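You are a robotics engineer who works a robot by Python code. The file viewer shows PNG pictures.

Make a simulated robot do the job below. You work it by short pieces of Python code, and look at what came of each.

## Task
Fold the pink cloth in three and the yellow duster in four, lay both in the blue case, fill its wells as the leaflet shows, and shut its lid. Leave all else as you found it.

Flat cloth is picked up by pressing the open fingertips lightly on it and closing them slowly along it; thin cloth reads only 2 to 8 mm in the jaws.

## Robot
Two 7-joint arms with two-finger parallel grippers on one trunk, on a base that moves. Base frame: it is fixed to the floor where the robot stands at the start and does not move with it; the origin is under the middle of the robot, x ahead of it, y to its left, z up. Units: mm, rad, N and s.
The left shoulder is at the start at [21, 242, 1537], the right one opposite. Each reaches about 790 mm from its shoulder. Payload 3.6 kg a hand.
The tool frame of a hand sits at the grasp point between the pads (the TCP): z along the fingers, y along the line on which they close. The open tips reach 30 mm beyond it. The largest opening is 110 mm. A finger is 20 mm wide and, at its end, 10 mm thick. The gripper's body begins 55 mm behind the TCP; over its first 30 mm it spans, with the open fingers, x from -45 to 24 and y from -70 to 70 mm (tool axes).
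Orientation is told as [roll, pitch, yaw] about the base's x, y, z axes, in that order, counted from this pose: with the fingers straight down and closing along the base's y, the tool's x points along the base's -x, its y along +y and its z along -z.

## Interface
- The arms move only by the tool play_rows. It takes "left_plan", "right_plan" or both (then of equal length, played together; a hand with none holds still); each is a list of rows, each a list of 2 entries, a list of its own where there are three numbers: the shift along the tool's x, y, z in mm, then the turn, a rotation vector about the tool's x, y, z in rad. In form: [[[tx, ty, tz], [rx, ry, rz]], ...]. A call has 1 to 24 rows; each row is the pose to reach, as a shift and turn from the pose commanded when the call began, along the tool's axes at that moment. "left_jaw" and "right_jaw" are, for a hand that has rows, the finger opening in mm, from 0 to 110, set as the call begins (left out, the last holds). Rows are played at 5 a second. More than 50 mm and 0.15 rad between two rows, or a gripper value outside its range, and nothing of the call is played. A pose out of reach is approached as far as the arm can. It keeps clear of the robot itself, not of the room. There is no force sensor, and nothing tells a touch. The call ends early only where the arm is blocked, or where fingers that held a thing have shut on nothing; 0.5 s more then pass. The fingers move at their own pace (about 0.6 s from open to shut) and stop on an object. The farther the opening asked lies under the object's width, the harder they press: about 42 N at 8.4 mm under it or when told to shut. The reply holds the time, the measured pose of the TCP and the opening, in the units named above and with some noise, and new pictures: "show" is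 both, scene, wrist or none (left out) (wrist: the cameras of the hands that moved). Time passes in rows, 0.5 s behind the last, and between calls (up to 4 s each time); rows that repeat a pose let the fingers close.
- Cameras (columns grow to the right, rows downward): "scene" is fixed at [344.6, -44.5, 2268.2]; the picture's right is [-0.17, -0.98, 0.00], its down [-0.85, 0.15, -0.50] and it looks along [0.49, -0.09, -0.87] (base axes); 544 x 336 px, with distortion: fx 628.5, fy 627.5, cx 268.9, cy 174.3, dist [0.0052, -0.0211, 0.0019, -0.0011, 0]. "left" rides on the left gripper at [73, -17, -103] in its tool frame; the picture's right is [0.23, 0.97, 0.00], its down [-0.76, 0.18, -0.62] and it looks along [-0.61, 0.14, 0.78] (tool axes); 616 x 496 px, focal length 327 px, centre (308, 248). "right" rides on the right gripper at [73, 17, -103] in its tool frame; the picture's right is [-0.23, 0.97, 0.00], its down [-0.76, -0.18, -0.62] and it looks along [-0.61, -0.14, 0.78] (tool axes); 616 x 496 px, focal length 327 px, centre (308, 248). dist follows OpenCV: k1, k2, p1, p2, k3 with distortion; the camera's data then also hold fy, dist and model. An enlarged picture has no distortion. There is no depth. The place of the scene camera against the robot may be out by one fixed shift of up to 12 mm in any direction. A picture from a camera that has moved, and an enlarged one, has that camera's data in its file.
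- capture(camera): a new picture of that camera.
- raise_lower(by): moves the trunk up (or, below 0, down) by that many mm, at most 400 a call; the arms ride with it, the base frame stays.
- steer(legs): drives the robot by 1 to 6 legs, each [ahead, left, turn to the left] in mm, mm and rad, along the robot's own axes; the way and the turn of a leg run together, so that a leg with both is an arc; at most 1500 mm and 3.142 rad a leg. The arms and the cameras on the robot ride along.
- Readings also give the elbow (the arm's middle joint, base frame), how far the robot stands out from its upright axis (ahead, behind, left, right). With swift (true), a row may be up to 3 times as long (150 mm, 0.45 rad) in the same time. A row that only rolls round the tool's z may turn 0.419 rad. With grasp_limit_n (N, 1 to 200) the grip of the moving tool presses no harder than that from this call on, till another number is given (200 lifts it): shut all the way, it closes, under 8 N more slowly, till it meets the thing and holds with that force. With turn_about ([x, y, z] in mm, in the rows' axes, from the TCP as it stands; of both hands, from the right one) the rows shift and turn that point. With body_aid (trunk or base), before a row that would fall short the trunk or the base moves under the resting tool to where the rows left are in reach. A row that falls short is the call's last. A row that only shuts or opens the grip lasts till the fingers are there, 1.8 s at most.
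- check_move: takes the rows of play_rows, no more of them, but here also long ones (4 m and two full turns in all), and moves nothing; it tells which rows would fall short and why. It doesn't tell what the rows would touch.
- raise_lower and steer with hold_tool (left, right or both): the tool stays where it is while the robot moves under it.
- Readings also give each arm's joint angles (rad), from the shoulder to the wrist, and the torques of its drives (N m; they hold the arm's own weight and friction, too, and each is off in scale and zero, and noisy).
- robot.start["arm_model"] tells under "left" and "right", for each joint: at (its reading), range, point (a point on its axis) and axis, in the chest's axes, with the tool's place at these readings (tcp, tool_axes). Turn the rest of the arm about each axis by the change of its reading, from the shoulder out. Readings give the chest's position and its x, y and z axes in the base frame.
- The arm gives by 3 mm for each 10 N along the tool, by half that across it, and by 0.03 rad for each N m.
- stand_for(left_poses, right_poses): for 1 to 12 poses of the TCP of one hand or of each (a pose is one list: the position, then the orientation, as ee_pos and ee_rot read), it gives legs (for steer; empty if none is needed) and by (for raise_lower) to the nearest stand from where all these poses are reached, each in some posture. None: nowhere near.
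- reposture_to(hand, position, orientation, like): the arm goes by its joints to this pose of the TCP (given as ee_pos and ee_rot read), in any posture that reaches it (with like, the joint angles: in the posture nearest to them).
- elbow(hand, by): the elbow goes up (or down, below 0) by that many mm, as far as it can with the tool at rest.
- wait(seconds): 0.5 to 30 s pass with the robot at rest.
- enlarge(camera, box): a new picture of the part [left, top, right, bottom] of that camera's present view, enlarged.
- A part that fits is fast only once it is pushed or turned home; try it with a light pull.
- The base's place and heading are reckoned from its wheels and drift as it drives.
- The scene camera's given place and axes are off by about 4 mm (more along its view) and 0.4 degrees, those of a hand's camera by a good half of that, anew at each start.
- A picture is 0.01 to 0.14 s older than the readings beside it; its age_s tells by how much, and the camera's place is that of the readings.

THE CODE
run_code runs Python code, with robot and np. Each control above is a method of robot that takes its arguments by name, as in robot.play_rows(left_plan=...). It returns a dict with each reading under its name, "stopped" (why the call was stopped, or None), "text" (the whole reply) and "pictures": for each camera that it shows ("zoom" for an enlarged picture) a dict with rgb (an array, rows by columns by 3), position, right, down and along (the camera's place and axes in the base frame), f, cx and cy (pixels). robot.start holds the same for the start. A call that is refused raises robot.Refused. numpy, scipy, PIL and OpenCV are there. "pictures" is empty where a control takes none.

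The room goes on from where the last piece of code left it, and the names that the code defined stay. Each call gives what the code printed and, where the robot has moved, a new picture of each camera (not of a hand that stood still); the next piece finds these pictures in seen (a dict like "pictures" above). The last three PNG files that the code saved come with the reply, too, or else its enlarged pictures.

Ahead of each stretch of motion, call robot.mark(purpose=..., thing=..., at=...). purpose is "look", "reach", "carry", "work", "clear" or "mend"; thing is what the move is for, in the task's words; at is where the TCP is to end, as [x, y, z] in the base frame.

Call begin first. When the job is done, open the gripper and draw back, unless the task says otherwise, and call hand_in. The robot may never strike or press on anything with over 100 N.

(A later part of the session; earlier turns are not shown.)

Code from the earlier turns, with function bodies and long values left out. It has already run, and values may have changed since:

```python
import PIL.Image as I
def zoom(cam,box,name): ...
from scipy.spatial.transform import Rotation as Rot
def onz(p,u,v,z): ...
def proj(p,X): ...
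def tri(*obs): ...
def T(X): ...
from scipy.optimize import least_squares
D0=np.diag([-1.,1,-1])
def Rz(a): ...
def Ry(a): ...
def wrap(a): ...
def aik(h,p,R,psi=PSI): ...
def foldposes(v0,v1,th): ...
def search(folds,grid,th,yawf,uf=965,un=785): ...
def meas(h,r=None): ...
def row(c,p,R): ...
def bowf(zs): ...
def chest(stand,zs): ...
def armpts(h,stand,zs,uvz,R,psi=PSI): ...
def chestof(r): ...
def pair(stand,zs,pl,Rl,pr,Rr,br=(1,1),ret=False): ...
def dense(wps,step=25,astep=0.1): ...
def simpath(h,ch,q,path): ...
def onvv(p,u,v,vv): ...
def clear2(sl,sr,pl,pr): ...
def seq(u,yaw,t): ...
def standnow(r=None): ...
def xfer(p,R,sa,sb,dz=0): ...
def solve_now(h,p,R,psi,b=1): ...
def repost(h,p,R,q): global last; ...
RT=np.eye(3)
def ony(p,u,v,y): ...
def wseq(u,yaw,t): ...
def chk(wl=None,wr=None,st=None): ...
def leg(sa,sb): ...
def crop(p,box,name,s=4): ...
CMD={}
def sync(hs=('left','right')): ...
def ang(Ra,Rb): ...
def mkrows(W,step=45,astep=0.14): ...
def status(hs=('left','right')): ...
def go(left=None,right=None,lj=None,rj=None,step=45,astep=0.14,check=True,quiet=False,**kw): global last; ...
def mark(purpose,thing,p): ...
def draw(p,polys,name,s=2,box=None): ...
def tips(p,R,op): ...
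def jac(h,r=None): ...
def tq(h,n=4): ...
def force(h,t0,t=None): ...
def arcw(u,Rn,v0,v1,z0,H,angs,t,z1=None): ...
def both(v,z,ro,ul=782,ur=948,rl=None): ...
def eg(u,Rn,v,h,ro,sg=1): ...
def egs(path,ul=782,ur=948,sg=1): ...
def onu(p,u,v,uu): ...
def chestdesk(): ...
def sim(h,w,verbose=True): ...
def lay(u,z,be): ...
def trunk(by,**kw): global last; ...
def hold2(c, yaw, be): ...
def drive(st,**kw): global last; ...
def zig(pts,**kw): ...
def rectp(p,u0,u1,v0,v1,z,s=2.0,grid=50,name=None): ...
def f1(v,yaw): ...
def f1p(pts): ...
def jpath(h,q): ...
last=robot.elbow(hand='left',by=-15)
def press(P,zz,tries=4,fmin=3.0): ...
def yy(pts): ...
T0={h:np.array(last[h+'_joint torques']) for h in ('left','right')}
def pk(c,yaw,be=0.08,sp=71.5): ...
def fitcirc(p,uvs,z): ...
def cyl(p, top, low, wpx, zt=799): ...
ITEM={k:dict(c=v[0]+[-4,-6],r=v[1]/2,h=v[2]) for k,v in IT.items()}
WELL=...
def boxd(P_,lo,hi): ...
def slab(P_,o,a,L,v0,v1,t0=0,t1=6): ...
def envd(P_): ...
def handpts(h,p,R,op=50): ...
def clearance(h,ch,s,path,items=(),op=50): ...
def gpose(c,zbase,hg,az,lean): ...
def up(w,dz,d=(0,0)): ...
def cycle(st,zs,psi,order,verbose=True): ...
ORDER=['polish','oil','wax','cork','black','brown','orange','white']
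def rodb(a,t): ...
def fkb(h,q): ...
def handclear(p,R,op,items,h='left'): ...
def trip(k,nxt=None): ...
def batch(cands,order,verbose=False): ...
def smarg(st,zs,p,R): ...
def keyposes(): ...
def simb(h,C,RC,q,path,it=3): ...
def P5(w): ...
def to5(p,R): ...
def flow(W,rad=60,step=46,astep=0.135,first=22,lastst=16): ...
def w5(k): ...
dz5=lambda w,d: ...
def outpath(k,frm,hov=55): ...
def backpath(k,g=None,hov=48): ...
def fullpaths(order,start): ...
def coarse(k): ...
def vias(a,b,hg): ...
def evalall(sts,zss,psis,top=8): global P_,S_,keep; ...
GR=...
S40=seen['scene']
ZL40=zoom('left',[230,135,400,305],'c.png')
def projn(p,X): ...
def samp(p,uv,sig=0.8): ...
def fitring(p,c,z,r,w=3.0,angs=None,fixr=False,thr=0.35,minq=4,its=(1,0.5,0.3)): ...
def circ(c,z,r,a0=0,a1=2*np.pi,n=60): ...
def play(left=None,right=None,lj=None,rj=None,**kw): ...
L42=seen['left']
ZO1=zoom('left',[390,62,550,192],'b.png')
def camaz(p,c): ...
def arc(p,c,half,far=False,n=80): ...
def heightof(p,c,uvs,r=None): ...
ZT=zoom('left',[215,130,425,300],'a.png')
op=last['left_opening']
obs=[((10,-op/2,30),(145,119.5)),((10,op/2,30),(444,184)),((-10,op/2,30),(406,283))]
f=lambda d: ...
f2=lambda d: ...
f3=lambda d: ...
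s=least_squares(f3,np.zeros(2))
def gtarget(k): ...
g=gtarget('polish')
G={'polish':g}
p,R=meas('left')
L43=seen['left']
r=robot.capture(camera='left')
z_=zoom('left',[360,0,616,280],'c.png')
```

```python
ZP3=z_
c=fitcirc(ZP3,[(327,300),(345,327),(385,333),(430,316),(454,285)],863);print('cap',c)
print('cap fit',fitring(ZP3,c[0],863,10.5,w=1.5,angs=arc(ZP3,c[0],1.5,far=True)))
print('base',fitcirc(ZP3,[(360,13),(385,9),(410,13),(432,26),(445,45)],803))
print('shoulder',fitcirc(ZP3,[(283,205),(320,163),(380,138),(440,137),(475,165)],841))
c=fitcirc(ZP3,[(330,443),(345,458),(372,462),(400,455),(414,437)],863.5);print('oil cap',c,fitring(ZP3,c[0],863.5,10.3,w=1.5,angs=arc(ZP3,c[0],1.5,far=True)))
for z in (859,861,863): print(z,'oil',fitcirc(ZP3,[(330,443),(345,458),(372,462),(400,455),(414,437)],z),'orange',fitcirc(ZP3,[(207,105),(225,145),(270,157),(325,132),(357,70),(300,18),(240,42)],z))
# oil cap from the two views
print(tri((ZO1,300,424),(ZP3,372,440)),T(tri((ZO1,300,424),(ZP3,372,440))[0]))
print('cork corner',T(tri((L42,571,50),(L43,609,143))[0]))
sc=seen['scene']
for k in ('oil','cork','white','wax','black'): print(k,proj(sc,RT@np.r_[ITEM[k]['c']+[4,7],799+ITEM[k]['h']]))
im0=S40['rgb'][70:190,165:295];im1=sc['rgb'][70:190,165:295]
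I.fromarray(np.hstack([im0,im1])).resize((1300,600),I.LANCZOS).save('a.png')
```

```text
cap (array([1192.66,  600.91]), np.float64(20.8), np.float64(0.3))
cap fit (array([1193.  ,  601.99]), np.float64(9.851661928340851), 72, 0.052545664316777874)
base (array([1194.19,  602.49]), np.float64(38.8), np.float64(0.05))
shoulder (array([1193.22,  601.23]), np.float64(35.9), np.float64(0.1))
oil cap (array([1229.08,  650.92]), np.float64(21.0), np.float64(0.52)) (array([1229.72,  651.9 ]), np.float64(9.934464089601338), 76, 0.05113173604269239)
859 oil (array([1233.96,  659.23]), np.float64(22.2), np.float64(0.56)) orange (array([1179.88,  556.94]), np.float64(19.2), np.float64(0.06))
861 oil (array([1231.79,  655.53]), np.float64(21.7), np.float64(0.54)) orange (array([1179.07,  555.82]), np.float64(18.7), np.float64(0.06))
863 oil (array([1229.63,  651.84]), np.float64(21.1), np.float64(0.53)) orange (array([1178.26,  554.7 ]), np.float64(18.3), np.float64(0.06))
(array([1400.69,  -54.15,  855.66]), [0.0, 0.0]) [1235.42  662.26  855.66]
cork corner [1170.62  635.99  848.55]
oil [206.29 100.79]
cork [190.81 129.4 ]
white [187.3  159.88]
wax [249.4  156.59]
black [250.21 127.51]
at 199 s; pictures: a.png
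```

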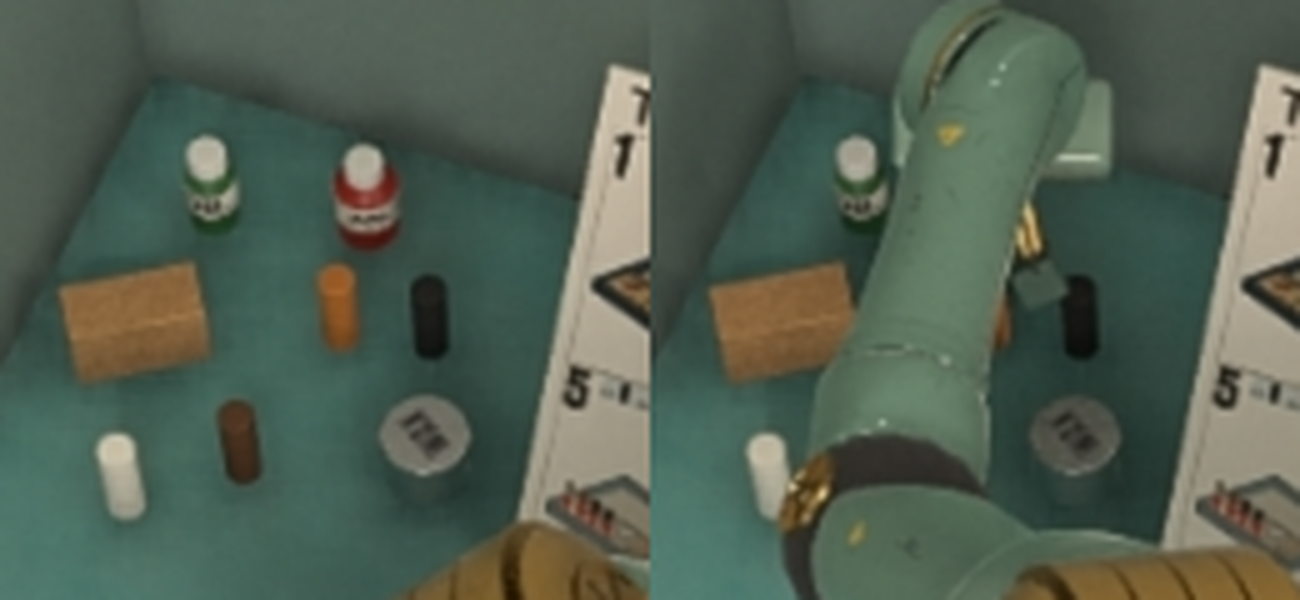

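```python
c=fitring(ZP3,(1194,604),861,10.2,w=1.5,angs=arc(ZP3,(1194,604),1.5,far=True));print(c)
ITEM['polish'].update(c=c[0]);ZT_=801.0
def w5(k):
    hg,az,ln,azp,op=GR[k]
    return np.r_[ITEM[k]['c'],ZT_+hg,az,ln],np.r_[WELL[k],808+hg,azp,ln]
GR['polish']=(55.5,0.45,0.45,-1.45,38)
g=gtarget('polish');print(handclear(*P5(g),38,ORDER[1:]))
cur=to5(*CMD['left'])
mark('mend','red polish bottle',P5(g)[0])
wl=flow([cur,dz5(cur,38),dz5(g,40),dz5(g,30)],rad=[25,12],first=16,lastst=10);print(len(wl))
play(left=wl,lj=38)
ZP4=zoom('left',[220,10,420,171],'a.png')
```

```text
(array([1194.2 ,  604.35]), np.float64(10.121961847220572), 73, 0.05369887069830526)
('orange', 10)
5
t 200.2
left p [1184.68  600.77  905.6 ] dp [-1.29  0.84  1.4 ] drot(mrad) [ 5.54 -7.32  2.6 ] open 37.6 q [-0.433, 0.506, 1.18, 1.326, 0.89, -1.363, 0.682] elb [ 827.21  494.87 1092.  ]
at 200 s; pictures: scene, left, a.png
```

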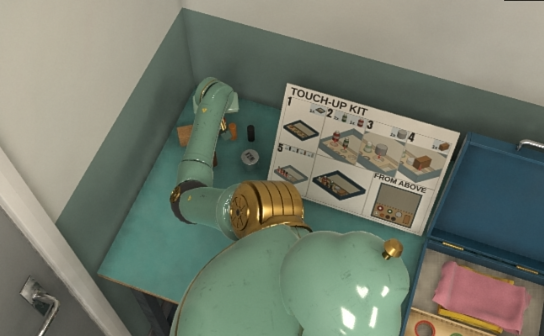

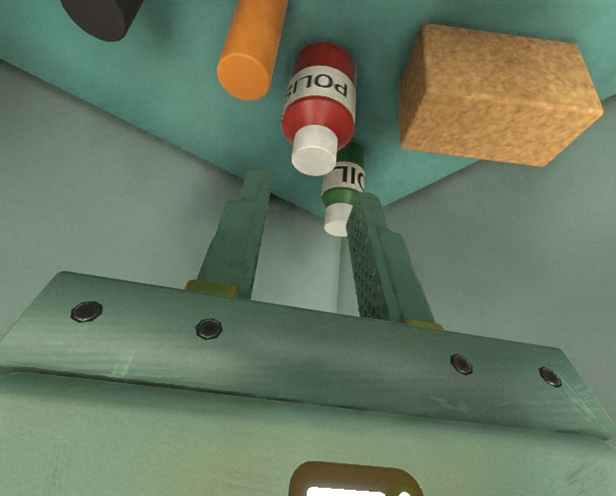

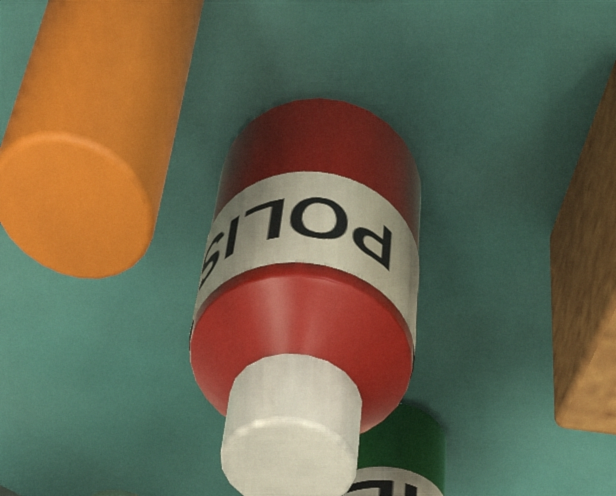

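```python
L44=seen['left']
for z in (799,801,803):
    b=fitring(ZP4,(1194,604),z,18,w=2.5,angs=arc(ZP4,(1194,604),1.4));print(z,b,'capfoot',heightof(ZP4,b[0],[(230,385),(255,361),(292,353),(330,363),(357,390)]))
ZC1=zoom('left',[385,5,616,191],'a.png')
for z in (857,859): print(z,'orange',fitring(ZP4,(1180,557),z,9.8,w=2.5,angs=arc(ZP4,(1180,557),1.3,far=True)),fitring(ZP3,(1180,557),z,9.8,w=2.5,angs=arc(ZP3,(1180,557),1.3,far=True)))
print('walls',[T(onz(L44,*uv,801)).round() for uv in ((0,60),(240,178),(400,190),(460,163),(614,94))])
```

```text
799 (array([1194.54,  604.56]), np.float64(18.25780984763175), 74, 0.05149810338554239) capfoot (np.float64(848.5), np.float64(10.72), np.float64(0.1))
801 (array([1193.31,  603.73]), np.float64(18.028339941621336), 76, 0.055706905332510104) capfoot (np.float64(849.9), np.float64(10.59), np.float64(0.1))
803 (array([1192.09,  602.91]), np.float64(17.81184972038481), 76, 0.05289693663186057) capfoot (np.float64(851.3), np.float64(10.45), np.float64(0.1))
857 orange (array([1180.52,  558.88]), np.float64(9.989754634066559), 63, 0.036298085140009206) (array([1180.64,  558.05]), np.float64(9.855308822658845), 77, 0.05234959085330182)
859 orange (array([1179.  ,  558.48]), np.float64(9.715272696998712), 63, 0.03245542030358983) (array([1179.83,  556.92]), np.float64(9.626840673263965), 75, 0.05025320274545653)
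walls [array([1314.,  455.,  801.]), array([1312.,  613.,  801.]), array([1230.,  716.,  801.]), array([1181.,  720.,  801.]), array([1099.,  726.,  801.])]
at 200 s; pictures: a.png
```

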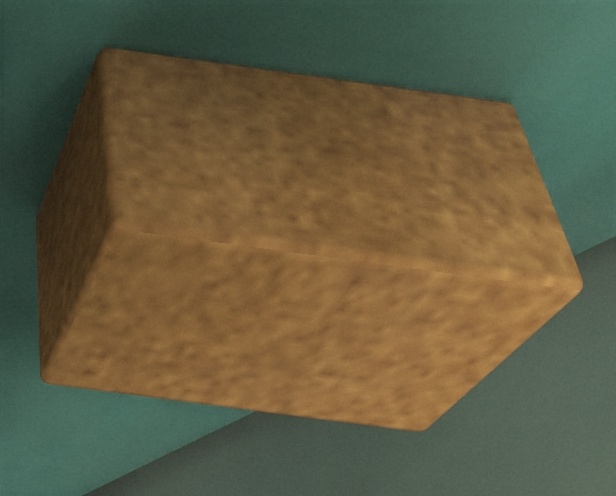

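```python
ITEM['polish'].update(c=np.array([1193.3,603.7]),r=18.0);ITEM['orange'].update(c=np.array([1180.5,558.4]))
g=gtarget('polish');G['polish']=g.copy();g[:3]-=[-1.0,0.5,1.0]
mark('reach','red polish bottle',P5(g)[0])
play(left=flow([to5(*CMD['left']),g],first=16,lastst=8))
print(to5(*meas('left')),G['polish'])
ZP5=zoom('left',[200,60,440,253],'a.png')
```

```text
t 201.2
left p [1185.79  598.87  874.9 ] dp [-0.28  0.09  1.7 ] drot(mrad) [ 3.92 -8.1   1.72] open 37.6 q [-0.4, 0.508, 1.134, 1.225, 0.84, -1.246, 0.628] elb [ 832.78  487.35 1088.2 ]
[1193.77  602.74  856.97    0.45    0.46] [1192.91  603.07  856.2     0.45    0.45]
at 201 s; pictures: scene, left, a.png
```

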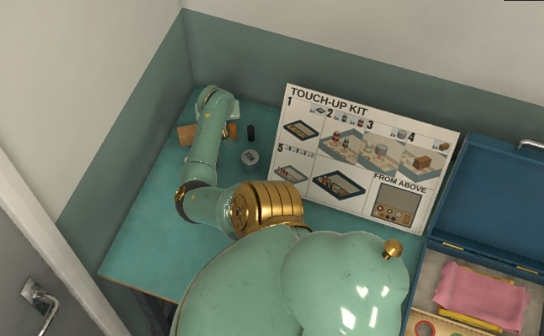

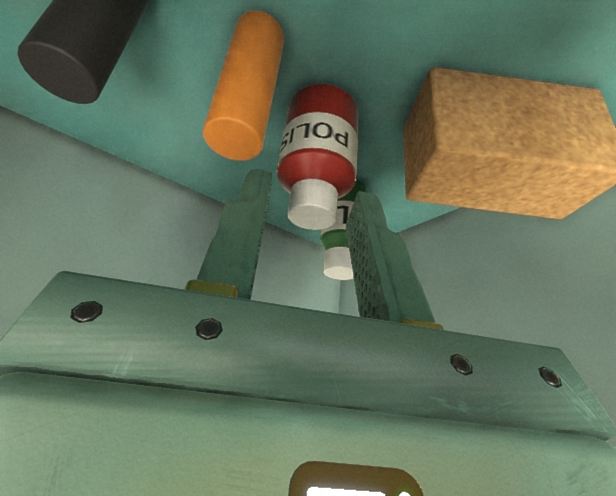

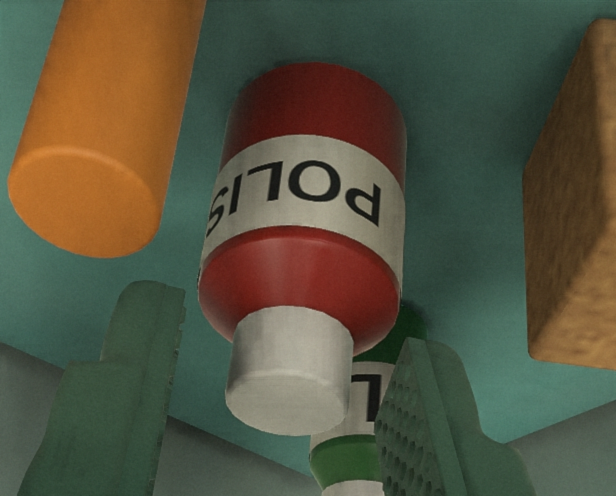

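```python
L45=seen['left']
def grip(lim=14):
    global last
    last=robot.play_rows(left_plan=[[[0,0,0],[0,0,0]]],left_jaw=0.0,grasp_limit_n=float(lim))
    print('t',last['time_s'],last['stopped'],'open',last['left_opening']);status(['left'])
grip(14)
ZP6=zoom('left',[220,60,420,221],'a.png')
b=fitring(ZP6,ITEM['polish']['c'],801,18,w=2.5,angs=arc(ZP6,ITEM['polish']['c'],1.4));print(b)
```

```text
t 203.0 None open 20.1
left p [1185.25  599.01  876.1 ] dp [-0.83  0.23  2.9 ] drot(mrad) [ 3.8  -3.71  3.59] open 20.1 q [-0.401, 0.51, 1.136, 1.227, 0.845, -1.257, 0.632] elb [ 833.58  488.17 1089.1 ]
(array([1194.58,  604.48]), np.float64(17.945153329285617), 73, 0.05096423736109834)
at 203 s; pictures: scene, left, a.png
```

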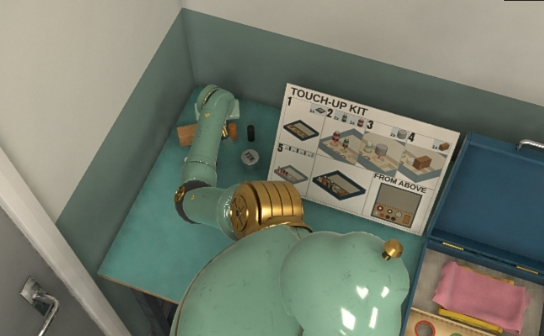

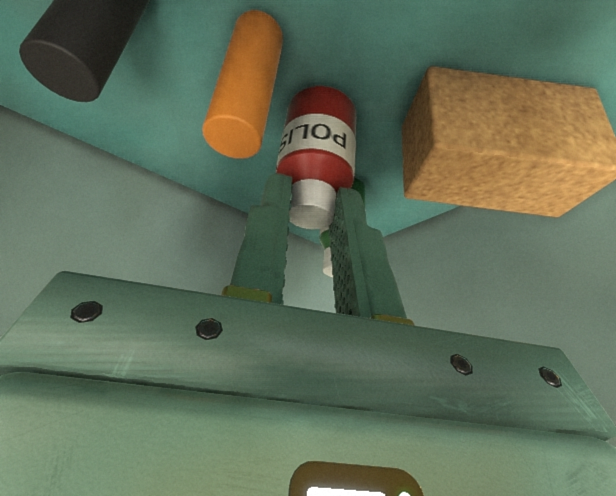

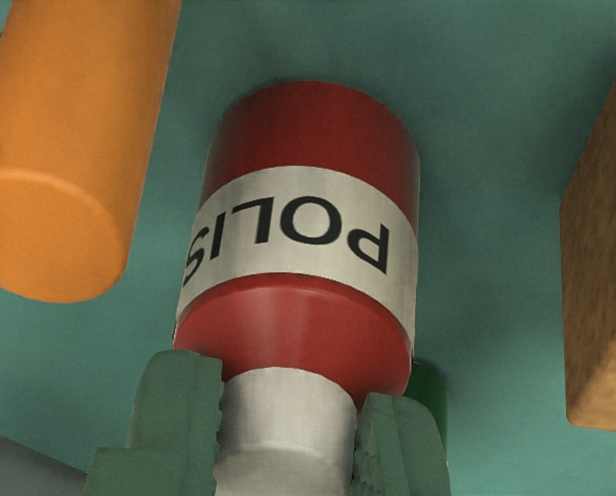

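```python
p,R=meas('left');HOLD=dict(base=R.T@(np.r_[b[0],801]-p),axis=R.T@np.array([0,0,1.]),r=18.0);print(HOLD)
WELL.update(polish=(822.7,-64.1),oil=(822.3,-139.9),white=(768.4,-46.8),orange=(768.2,-92.4))
def over(k,zb,c=None):
    """5-vector that puts the held item's base over well k at height zb"""
    hg,az,ln,azp,op=GR[k];w=np.r_[0,0,0,azp,ln];p,R=P5(w);B=p+R@HOLD['base']
    w[:3]=np.r_[WELL[k] if c is None else c,zb]-B;return w
def carrypath(k,zb=835):
    g=to5(*CMD['left']);e=over(k,zb);v=vias(g,e,GR[k][0])
    return flow([g,dz5(g,92),v[0],v[1],dz5(e,900-zb),e],rad=[28,70,120,28],first=14,lastst=8)
wl=carrypath('polish');print(len(wl));s=sim('left',wl)
print(np.array([p+R@HOLD['base'] for p,R in wl]).round())
print(clearance('left',chestdesk(),simpath('left',chestdesk(),last['left_joint angles'],wl),wl,ORDER[1:],21))
```

```text
{'base': array([23.32,  0.69, 72.2 ]), 'axis': array([-0.44,  0.  , -0.9 ]), 'r': 18.0}
23
left err 0.0 mg [0.58, 0.32, 1.32, 0.13, 1.83, 0.79, 2.13] Emin [ 685.08  279.99 1014.43] Emax [ 832.67  504.83 1099.11] Wmax [1111.63  562.83 1141.83]
[[1195.  604.  816.]
 [1195.  604.  844.]
 [1189.  597.  884.]
 [1161.  563.  887.]
 [1132.  528.  884.]
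 [1103.  494.  882.]
 [1079.  456.  879.]
 [1060.  414.  877.]
 [1050.  369.  875.]
 [1042.  325.  873.]
 [1033.  281.  871.]
 [1020.  237.  870.]
 [1004.  195.  871.]
 [ 983.  154.  873.]
 [ 959.  115.  877.]
 [ 932.   78.  881.]
 [ 904.   42.  886.]
 [ 876.    5.  891.]
 [ 848.  -31.  896.]
 [ 825.  -61.  888.]
 [ 823.  -64.  861.]
 [ 823.  -64.  845.]
 [ 823.  -64.  835.]]
{'oil': 29, 'cork': 20, 'orange': 20}
at 203 s; pictures: none, as the robot has not moved
```

```python
mark('carry','red polish bottle',P5(over('polish',808))[0])
play(left=wl)
def zoomat(cam,X,wd,name,ref=None):
    ref=ref or robot.capture(camera=cam)['pictures'][cam];u,v=projn(ref,X);w=wd/2;h=w*496/616
    u=float(np.clip(u,w,616-w));v=float(np.clip(v,h,496-h))
    return zoom(cam,[u-w,v-h,u+w,v+h],name)
def look2(k,zl=836,wl_=150,wr_=103):
    return zoomat('left',np.r_[WELL[k],zl],wl_,'a.png'),zoomat('right',np.r_[WELL[k],zl+4],wr_,'b.png')
A_,B_=look2('polish')
p,R=meas('left');print('base',p+R@HOLD['base'],'axis',R@HOLD['axis'])
```

```text
t 208.1
left p [821.17 -55.15 907.6 ] dp [ 0.41 -1.3  -2.55] drot(mrad) [ 3.42 -3.21  5.45] open 20.0 q [-0.037, 0.035, -0.415, 1.993, 0.571, -1.751, 0.457] elb [ 750.64  301.51 1014.  ]
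base [823.41 -65.13 832.42] axis [-0.   -0.01  1.  ]
at 208 s; pictures: scene, left, a.png, b.png
```

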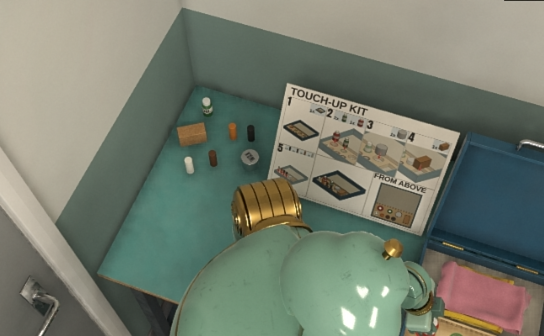

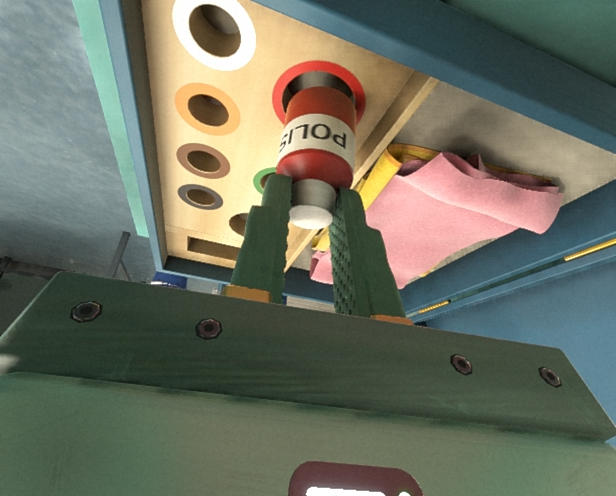

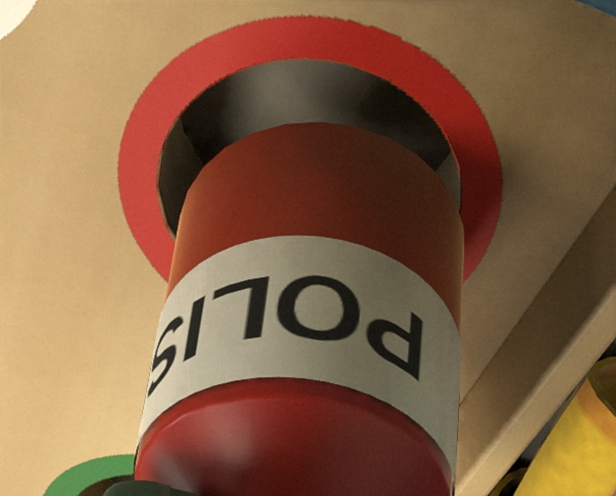

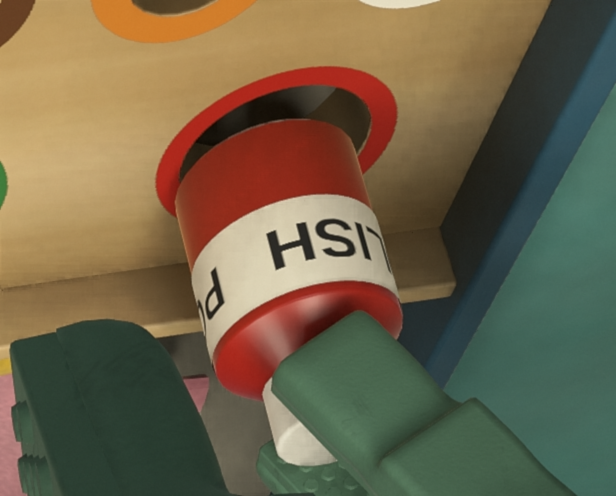

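```python
RO=dict(polish=24.2,oil=20.1,white=17.7,orange=17.7,brown=17.7,black=17.7,wax=24.75)
def inout(p,c,z,r,w,angs,key,sign=1):
    return None
def align(k,pics,guess=None,zb=None,half=(1.5,1.35),w=(4,2.5),off=None,show=True):
    p,R=meas('left');B=p+R@HOLD['base'];zb=B[2] if zb is None else zb;rows_=[];rhs=[];out=[]
    for i,P in enumerate(pics):
        c0=np.array(WELL[k])+(np.zeros(2) if i==0 else ROFF)
        h=fitring(P,c0,826,RO[k],w=w[0] if RO[k]-HOLD['r']>5 else 2.5,angs=arc(P,c0,half[0]))
        b0=h[0]+(B[:2]-(out[0][0][0] if i else h[0])) if i else B[:2]
        if i: b0=h[0]+out[0][1][0]-out[0][0][0]
        b=fitring(P,b0,zb,HOLD['r'],w=w[1],angs=arc(P,b0,half[1]),fixr=True);out.append((h,b))
        o=T(np.array(P['position']));sl=(b[0]-o[:2])/(o[2]-zb)   # centre moves by -sl for each mm higher
        rows_.append(np.c_[np.eye(2),sl]);rhs.append(b[0]-h[0])
        print(' cam',i,'ring',h[0],round(h[1],2),h[2],'foot',b[0],b[2],round(b[3],2))
        if show: draw(P,[(circ(h[0],826,h[1]),(0,255,255)),(circ(b[0],zb,b[1]),(255,255,0))],'ab'[i]+'.png',s=1)
    A=np.vstack(rows_);y=np.concatenate(rhs);x=np.linalg.lstsq(A,y,rcond=None)[0]
    print('foot - well',x[:2],'gap',round(zb+x[2]-826,1),'resid',A@x-y)
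    return x[:2],zb+x[2]-826
c=fitcirc(B_,[(157,190),(200,112),(270,76),(340,67),(396,105),(375,162)],826);print(c);ROFF=c[0]-np.array(WELL['polish']);print(ROFF)
d,gap=align('polish',(A_,B_))
```

```text
(array([809.46, -70.64]), np.float64(46.7), np.float64(0.1))
[-13.24  -6.54]
 cam 0 ring [822.39 -65.43] 24.44 80 foot [824.93 -66.51] 77 0.05
 cam 1 ring [809.61 -70.6 ] 23.62 80 foot [809.8  -74.74] 55 0.15
foot - well [ 3.11 -3.  ] gap 4.2 resid [ 0.01 -0.   -0.01  0.  ]
at 208 s; pictures: a.png, b.png
```

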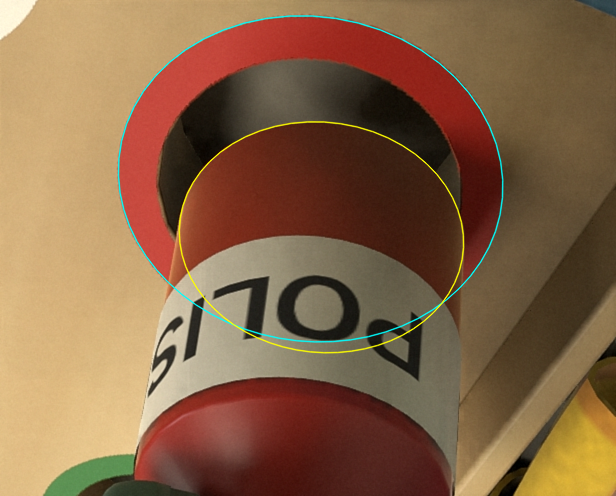

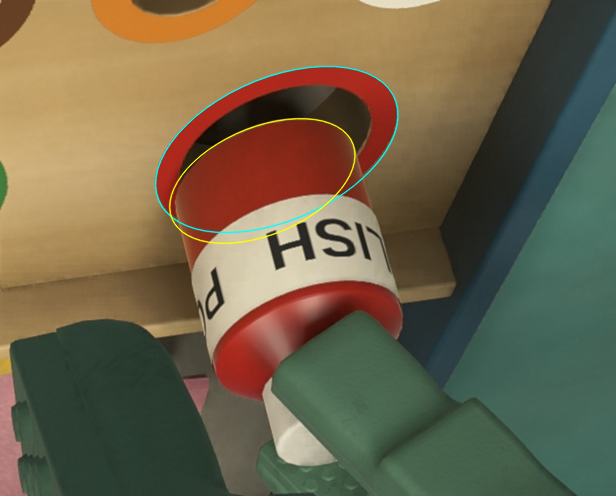

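```python
RO=dict(polish=24.3,oil=20.2,white=17.8,orange=17.8,brown=17.8,black=17.8,wax=24.85)
def replane(P,c,z0,z1):
    o=T(np.array(P['position']));return o[:2]+(np.array(c)-o[:2])*(o[2]-z1)/(o[2]-z0)
ZTR=[826.,826.];ZTR[1]=1080-(1080-826)*24.3/23.62;ZTR[0]=827.0
ROFF=replane(B_,(809.61,-70.6),826,ZTR[1])-np.array([822.4,-65.]);print(ZTR,ROFF)
def align(k,pics,gap0=None,half=(1.5,1.35),w=(3.5,2.5),show=True,d0=None,levels=()):
    p,R=meas('left');B=p+R@HOLD['base'];gap=B[2]-827 if gap0 is None else gap0;H=[]
    for i,P in enumerate(pics):
        c0=np.array(WELL[k])+(ROFF if i else 0);H.append(fitring(P,c0,ZTR[i],RO[k],w=w[0] if RO[k]-HOLD['r']>5 else 2.0,angs=arc(P,c0,half[0])))
    d=B[:2]-H[0][0] if d0 is None else np.array(d0,float)
    for it in range(2):
        rows_=[];rhs=[];F=[]
        for i,P in enumerate(pics):
            b0=H[i][0]+d;zb=ZTR[i]+gap;b=fitring(P,b0,zb,HOLD['r']*(H[i][1]/RO[k]),w=w[1] if it==0 else 1.0,angs=arc(P,b0,half[1]),fixr=True);F.append((b,zb))
            o=T(np.array(P['position']));rows_.append(np.c_[np.eye(2),(b[0]-o[:2])/(o[2]-zb)]);rhs.append(b[0]-H[i][0])
        A=np.vstack(rows_);y=np.concatenate(rhs);x=np.linalg.lstsq(A,y,rcond=None)[0];d=x[:2];gap+=x[2]
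    for i,P in enumerate(pics):
        (b,zb),h=F[i],H[i];print(' cam',i,'ring',h[0],round(h[1],2),h[2],'foot',b[0],b[2],round(b[3],2))
        if show: draw(P,[(circ(h[0],ZTR[i],h[1]),(0,255,255)),(circ(b[0],zb,b[1]),(255,255,0))],'ab'[i]+'.png',s=1)
    print('foot - well',d,'gap',round(gap,1),'resid',A@x-y)
    return d,gap,H
d,gap,H=align('polish',(A_,B_),d0=(3,-2.5),gap0=4.2)
# tilt: upper label edge in both views, lateral offset only
for i,(P,uvs) in enumerate(((A_,[(140,450),(200,400),(300,378),(400,402),(450,455)]),(B_,[(213,345),(260,305),(330,282),(380,286),(398,303)]))):
    c0=H[i][0]+d;z=heightof(P,c0,uvs,r=18.1)[0];b=fitring(P,c0,z,18.1*H[i][1]/24.3,w=1.5,angs=arc(P,c0,1.3),fixr=True);a=camaz(P,c0)
    print(i,z-ZTR[i]-gap,b,'lateral',(b[0]-c0)@np.array([-np.sin(a),np.cos(a)]),'dir',np.array([-np.sin(a),np.cos(a)]))
```

```text
[827.0, 818.6875529212532] [-3.47 -1.85]
 cam 0 ring [822.16 -64.59] 24.26 80 foot [825.19 -67.49] 73 0.08
 cam 1 ring [818.93 -66.86] 24.3 80 foot [821.74 -69.55] 54 0.08
foot - well [ 2.9  -2.79] gap 4.0 resid [-0.12  0.09  0.12 -0.09]
0 39.56295453051571 (array([824.94, -67.21]), np.float64(18.073081420030658), 80, 0.05383325124444305) lateral 0.06689166668141236 dir [-0.96 -0.28]
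1 39.07540160926244 (array([821.63, -70.14]), np.float64(18.098295652270114), 79, 0.05304425462527895) lateral 0.38273189713822303 dir [ 0.36 -0.93]
at 208 s; pictures: a.png, b.png
```

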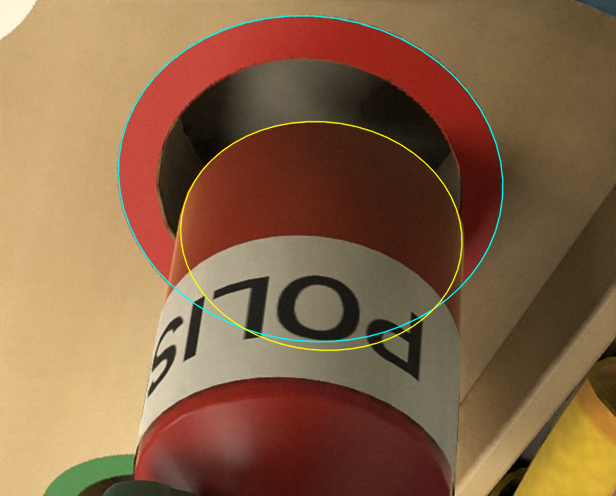

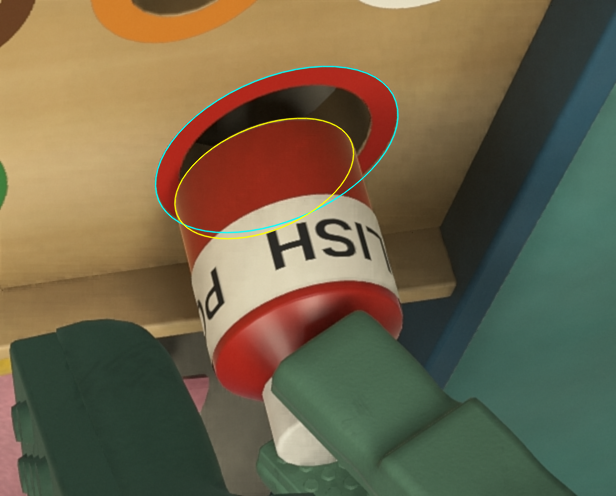

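```python
def nudge(dv,rows=1,rot=None,**kw):
    p,R=CMD['left'];dv=np.array(dv,float)
    return go(left=[(p+dv*(i+1)/rows,R if rot is None else Rot.from_rotvec(np.array(rot)*(i+1)/rows).as_matrix()@R) for i in range(rows)],check=False,**kw)
p0=meas('left')[0]
nudge([-2.7,2.3,-1.0]);print('moved',meas('left')[0]-p0)
A_,B_=look2('polish');d,gap,H=align('polish',(A_,B_),d0=(0,0),gap0=3.5)
```

```text
t 209.0
left p [818.25 -52.34 906.7 ] dp [ 0.19 -0.79 -2.45] drot(mrad) [ 3.42 -3.21  6.45] open 20.0 q [-0.049, 0.037, -0.419, 2.002, 0.564, -1.747, 0.457] elb [ 748.53  304.91 1014.  ]
moved [-2.92  2.81 -0.9 ]
 cam 0 ring [822.31 -64.37] 24.27 80 foot [822.42 -64.18] 76 0.09
 cam 1 ring [818.94 -66.76] 24.29 80 foot [818.83 -66.46] 66 0.08
foot - well [0.01 0.24] gap 3.1 resid [-0.09  0.07  0.09 -0.07]
at 209 s; pictures: scene, left, a.png, b.png
```

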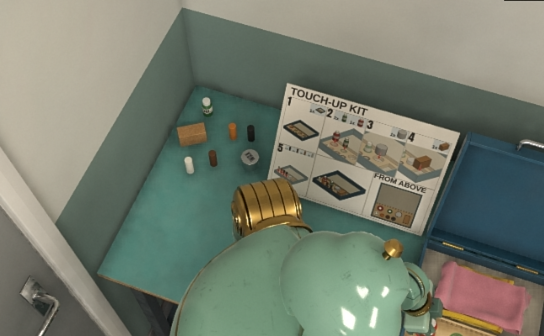

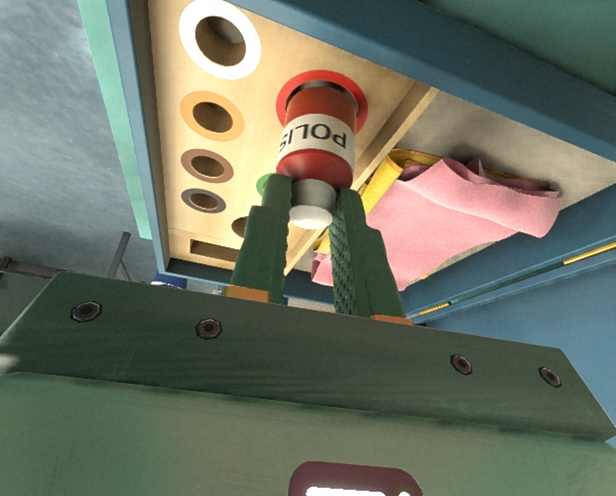

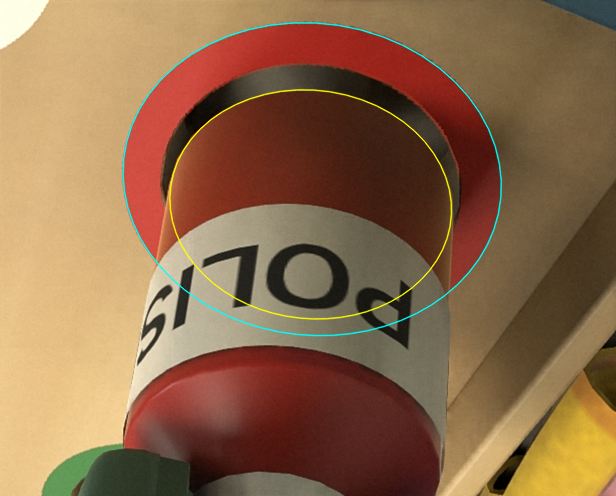

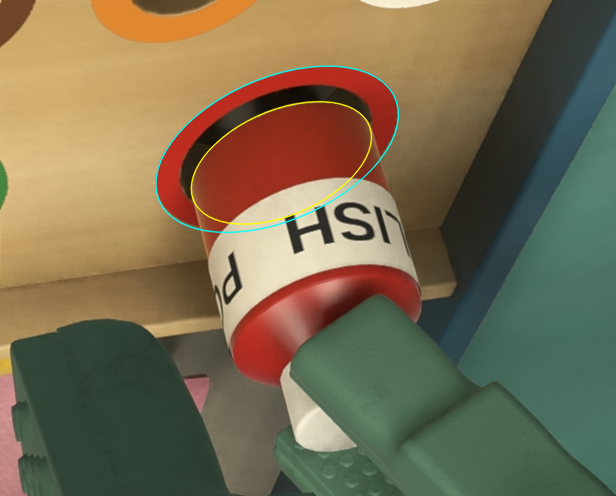

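```python
c=np.array([822.8,-64.0]);zs_=np.arange(800,822,0.25)
uvs=[(322,259),(345,275),(370,278),(400,272),(420,258)]
e=[np.mean([abs(np.linalg.norm(T(onz(ZL40,*uv,z))[:2]-c)-19.3) for uv in uvs]) for z in zs_];zf=zs_[np.argmin(e)];print('floor',zf,min(e))
DEPTH=826-zf
T0['left']=np.array(last['left_joint torques']);p0=meas('left')[0]
nudge([0,-0.1,-(gap+min(DEPTH,18.5)-0.3)],rows=4);print('moved',meas('left')[0]-p0,'force',force('left',T0['left'])[:3])
A_,B_=look2('polish')
```

```text
floor 807.25 0.997225067759517
t 210.1
left p [819.1  -51.61 886.6 ] dp [ 1.04  0.04 -1.26] drot(mrad) [ 1.43 -3.45  6.46] open 20.0 q [-0.052, 0.063, -0.433, 1.944, 0.534, -1.648, 0.435] elb [ 754.51  310.74 1014.1 ]
moved [  0.85   0.73 -20.1 ] force [-1.57  1.49  4.88]
at 210 s; pictures: scene, left, a.png, b.png
```

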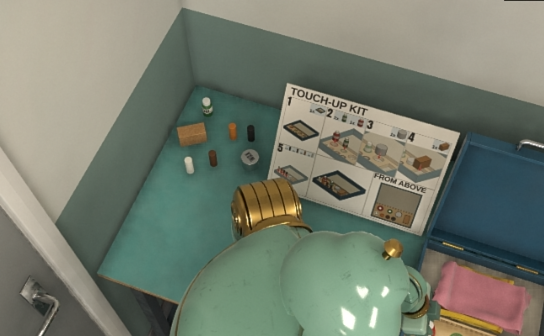

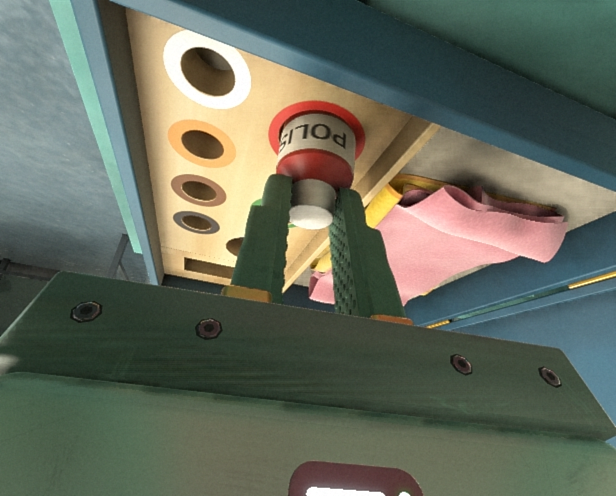

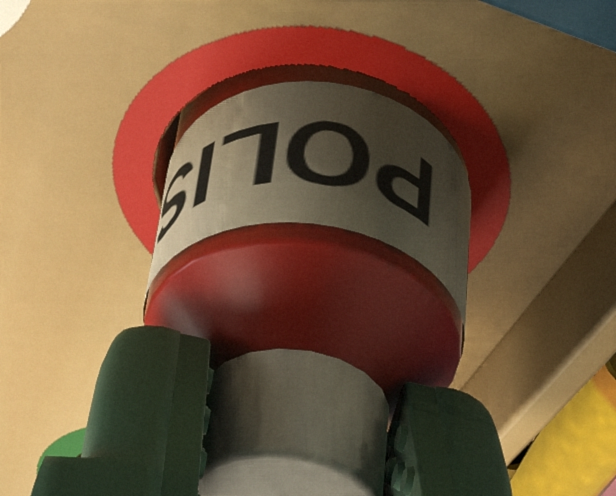

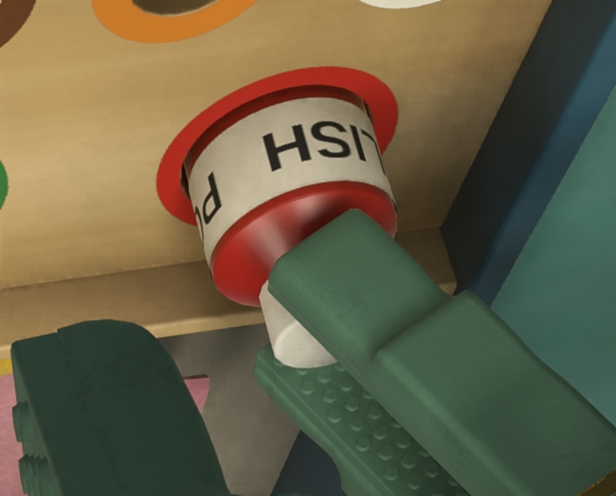

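```python
def release(op):
    global last
    last=robot.play_rows(left_plan=[[[0,0,0],[0,0,0]]],left_jaw=float(op));print('open',last['left_opening'],last['stopped'])
def topick(k,hov=32,zup=915):
    frm=to5(*CMD['left']);g=gtarget(k);v=vias(g,frm,42)
    return flow([frm,np.r_[frm[:2],zup,frm[3:]],v[1],v[0],np.r_[g[:2],max(925,g[2]+hov+25),g[3:]],dz5(g,hov)],rad=[28,120,70,28],first=14,lastst=12)
def vet(wl,items,op):
    s=sim('left',wl);print(len(wl),clearance('left',chestdesk(),simpath('left',chestdesk(),last['left_joint angles'],wl),wl,items,op))
ITEM['oil'].update(c=np.array([1231.7,655.3]),r=14.0)
wl=topick('oil');vet(wl,ORDER[1:],42)
mark('clear','red polish bottle',CMD['left'][0]+[0,0,50])
release(42)
mark('reach','green oil bottle',P5(gtarget('oil'))[0])
play(left=wl)
ZO2=zoomat('left',np.r_[ITEM['oil']['c'],835],200,'a.png',seen['left'] if False else None)
```

```text
left err 0.0 mg [0.67, 0.39, 1.37, 0.17, 2.13, 1.01, 1.72] Emin [ 682.41  306.73 1014.14] Emax [ 902.53  483.98 1118.07] Wmax [1173.06  572.66 1108.87]
25 {'wall': 28, 'back': 23, 'oil': 13}
open 42.0 None
t 216.8
left p [1225.48  648.02  908.2 ] dp [-0.61  1.25  2.48] drot(mrad) [-1.1  -6.74  5.35] open 42.0 q [-0.265, 0.716, 1.14, 0.955, 0.613, -1.328, 1.134] elb [ 899.97  479.36 1116.  ]
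at 217 s; pictures: scene, left, a.png
```

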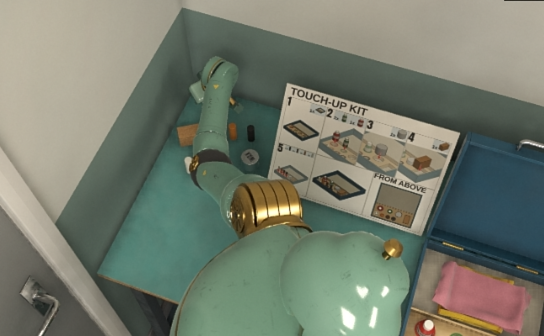

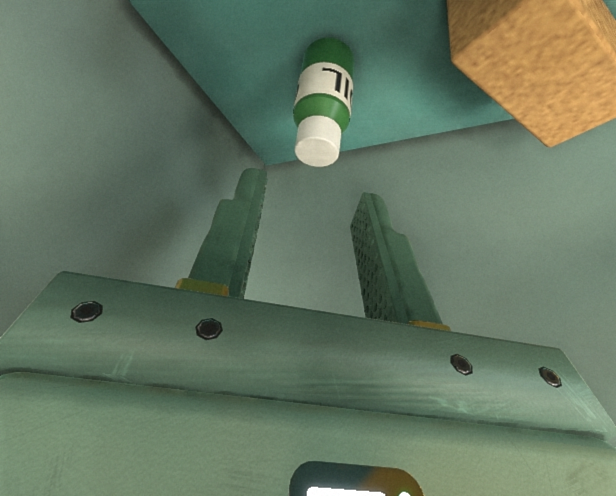

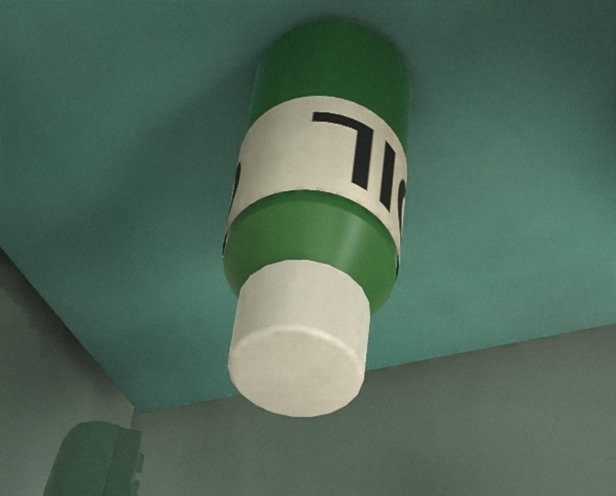

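```python
L46=seen['left']
b=fitring(ZO2,ITEM['oil']['c'],801,14,w=2.5,angs=arc(ZO2,ITEM['oil']['c'],1.4));print(b)
print('cap top',heightof(ZO2,b[0],[(228,368),(245,402),(298,417),(348,405),(366,372)]),'cap foot',heightof(ZO2,b[0],[(240,292),(265,268),(303,260),(345,273),(368,300)]))
print('walls',[T(onz(L46,*uv,801)).round() for uv in ((132,2),(268,164),(400,139),(510,120))])
assert np.linalg.norm(b[0]-ITEM['oil']['c'])<4 and b[2]>55
ITEM['oil'].update(c=b[0],r=b[1])
def descend(k,bias=None):
    g=gtarget(k);G[k]=g.copy();e=meas('left')[0]-CMD['left'][0];g[:3]-=np.array([0.5*e[0],0.5*e[1],1.5]) if bias is None else bias
    play(left=flow([to5(*CMD['left']),g],first=16,lastst=8));print('at',to5(*meas('left')),'want',G[k])
descend('oil')
Z_=zoom('left',[200,60,440,253],'a.png')
```

```text
(array([1230.47,  654.04]), np.float64(13.792221903650331), 71, 0.05153406879596645)
cap top (np.float64(862.2), np.float64(10.63), np.float64(0.3)) cap foot (np.float64(849.8), np.float64(10.33), np.float64(0.14))
walls [array([1310.,  593.,  801.]), array([1308.,  722.,  801.]), array([1204.,  723.,  801.]), array([1139.,  725.,  801.])]
t 217.8
left p [1224.16  646.31  874.1 ] dp [-1.01  1.43  1.88] drot(mrad) [ 0.53 -7.9   3.35] open 42.0 q [-0.225, 0.731, 1.073, 0.812, 0.562, -1.175, 1.098] elb [ 909.11  472.08 1115.9 ]
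at [1229.85  654.14  856.6     0.95    0.51] want [1230.44  653.31  856.16    0.95    0.5 ]
at 218 s; pictures: scene, left, a.png
```

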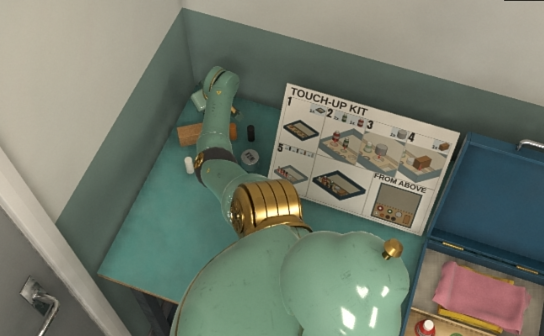

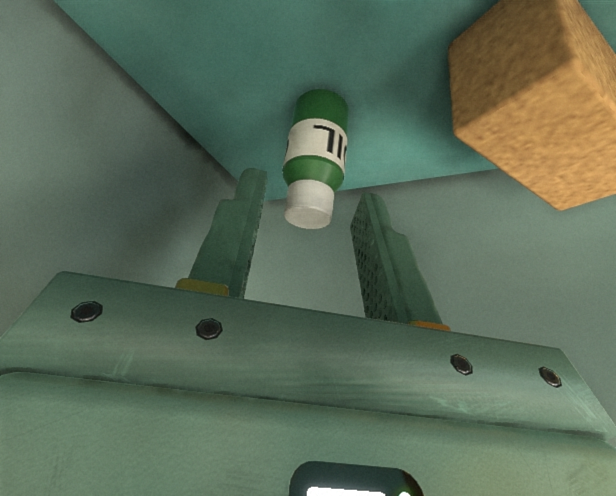

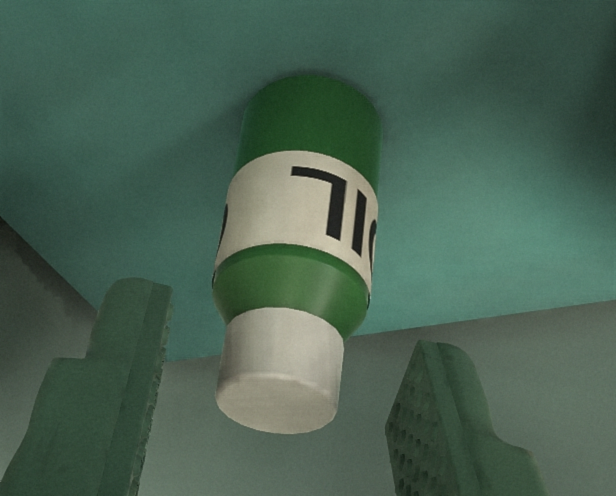

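```python
L47=seen['left']
grip(14)
Z_=zoom('left',[220,60,420,221],'a.png')
b=fitring(Z_,ITEM['oil']['c'],801,13.8,w=2.5,angs=arc(Z_,ITEM['oil']['c'],1.4));print(b)
p,R=meas('left');HOLD=dict(base=R.T@(np.r_[b[0],801]-p),axis=R.T@np.array([0,0,1.]),r=13.85);print(HOLD)
Rp=Rot.from_rotvec(np.array([3.42,-3.21,5.45])/1000).as_matrix()@Rz(-1.45)@Ry(-0.45)@D0
print('polish foot in tool',Rp.T@(np.array([825.19,-67.49,831])-[821.17,-55.15,907.6]))
```

```text
t 219.8 None open 19.9
left p [1223.98  646.21  874.6 ] dp [-1.19  1.33  2.38] drot(mrad) [ 1.53 -6.47  2.31] open 19.9 q [-0.225, 0.73, 1.073, 0.812, 0.562, -1.178, 1.1] elb [ 909.11  472.08 1115.9 ]
(array([1229.44,  654.49]), np.float64(13.763122688140053), 64, 0.06410478330710845)
{'base': array([26.94,  0.67, 69.2 ]), 'axis': array([-0.48, -0.  , -0.88]), 'r': 13.85}
polish foot in tool [21.62  2.16 74.59]
at 220 s; pictures: scene, left, a.png
```

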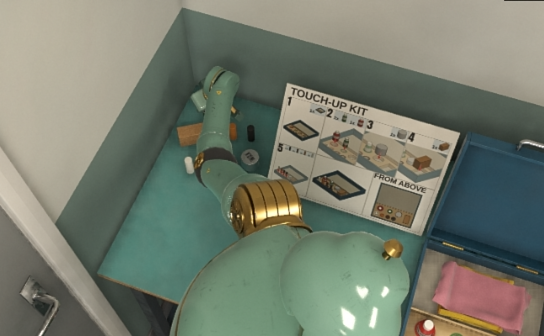

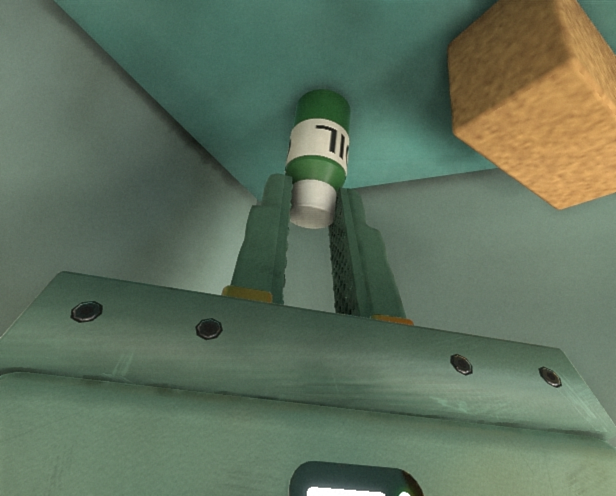

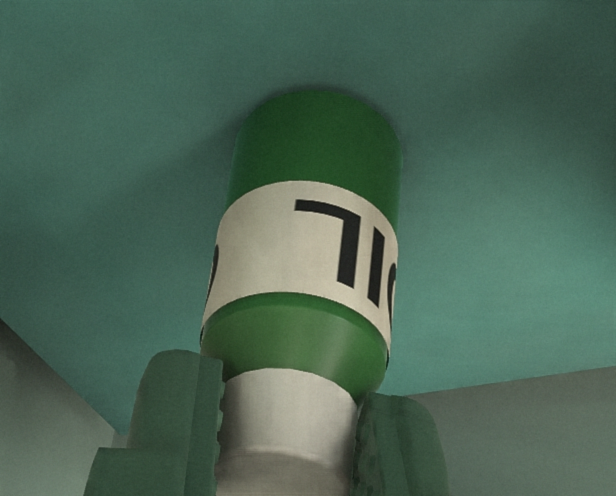

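```python
BIAS=np.array([-2.5,2.2])
def carrypath(k,zb=835,ztop=902):
    g=to5(*CMD['left']);e=over(k,zb,np.array(WELL[k])+BIAS);v=vias(g,e,GR[k][0])
    return flow([g,dz5(g,92),v[0],v[1],dz5(e,ztop-zb),e],rad=[28,70,120,26],first=14,lastst=8)
wl=carrypath('oil',ztop=906);vet(wl,ORDER[2:],21)
print(np.array([p+R@HOLD['base'] for p,R in wl]).round()[[0,1,2,3,4,5,-8,-7,-6,-5,-4,-3,-2,-1]])
mark('carry','green oil bottle',P5(over('oil',808))[0])
play(left=wl)
A_,B_=look2('oil',wl_=130);d,gap,H=align('oil',(A_,B_),d0=(0,0),gap0=4)
```

```text
left err 0.0 mg [0.69, 0.29, 1.33, 0.13, 2.11, 0.89, 1.73] Emin [ 679.58  226.16 1014.88] Emax [ 905.35  482.75 1115.47] Wmax [1172.13  570.82 1142.64]
27 {'wall': 30, 'back': 24}
[[1230.  653.  817.]
 [1230.  653.  846.]
 [1224.  645.  886.]
 [1196.  610.  888.]
 [1167.  575.  886.]
 [1138.  540.  884.]
 [ 910.   13.  888.]
 [ 886.  -27.  893.]
 [ 862.  -66.  898.]
 [ 839. -106.  902.]
 [ 820. -137.  889.]
 [ 820. -138.  862.]
 [ 820. -138.  845.]
 [ 820. -138.  835.]]
t 226.1
left p [ 818.59 -128.79  905.9 ] dp [ 0.6  -0.48 -2.75] drot(mrad) [ 4.18 -1.26  0.67] open 19.9 q [0.168, 0.0, -0.511, 1.752, 0.534, -1.623, 0.503] elb [ 775.99  244.5  1021.1 ]
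 cam 0 ring [ 821.6  -140.15] 20.29 80 foot [ 822.77 -141.7 ] 70 0.08
 cam 1 ring [ 818.49 -142.24] 20.21 80 foot [ 819.4  -143.71] 68 0.09
foot - well [ 1.1  -1.54] gap 2.6 resid [-0.09  0.08  0.09 -0.08]
at 226 s; pictures: scene, left, a.png, b.png
```

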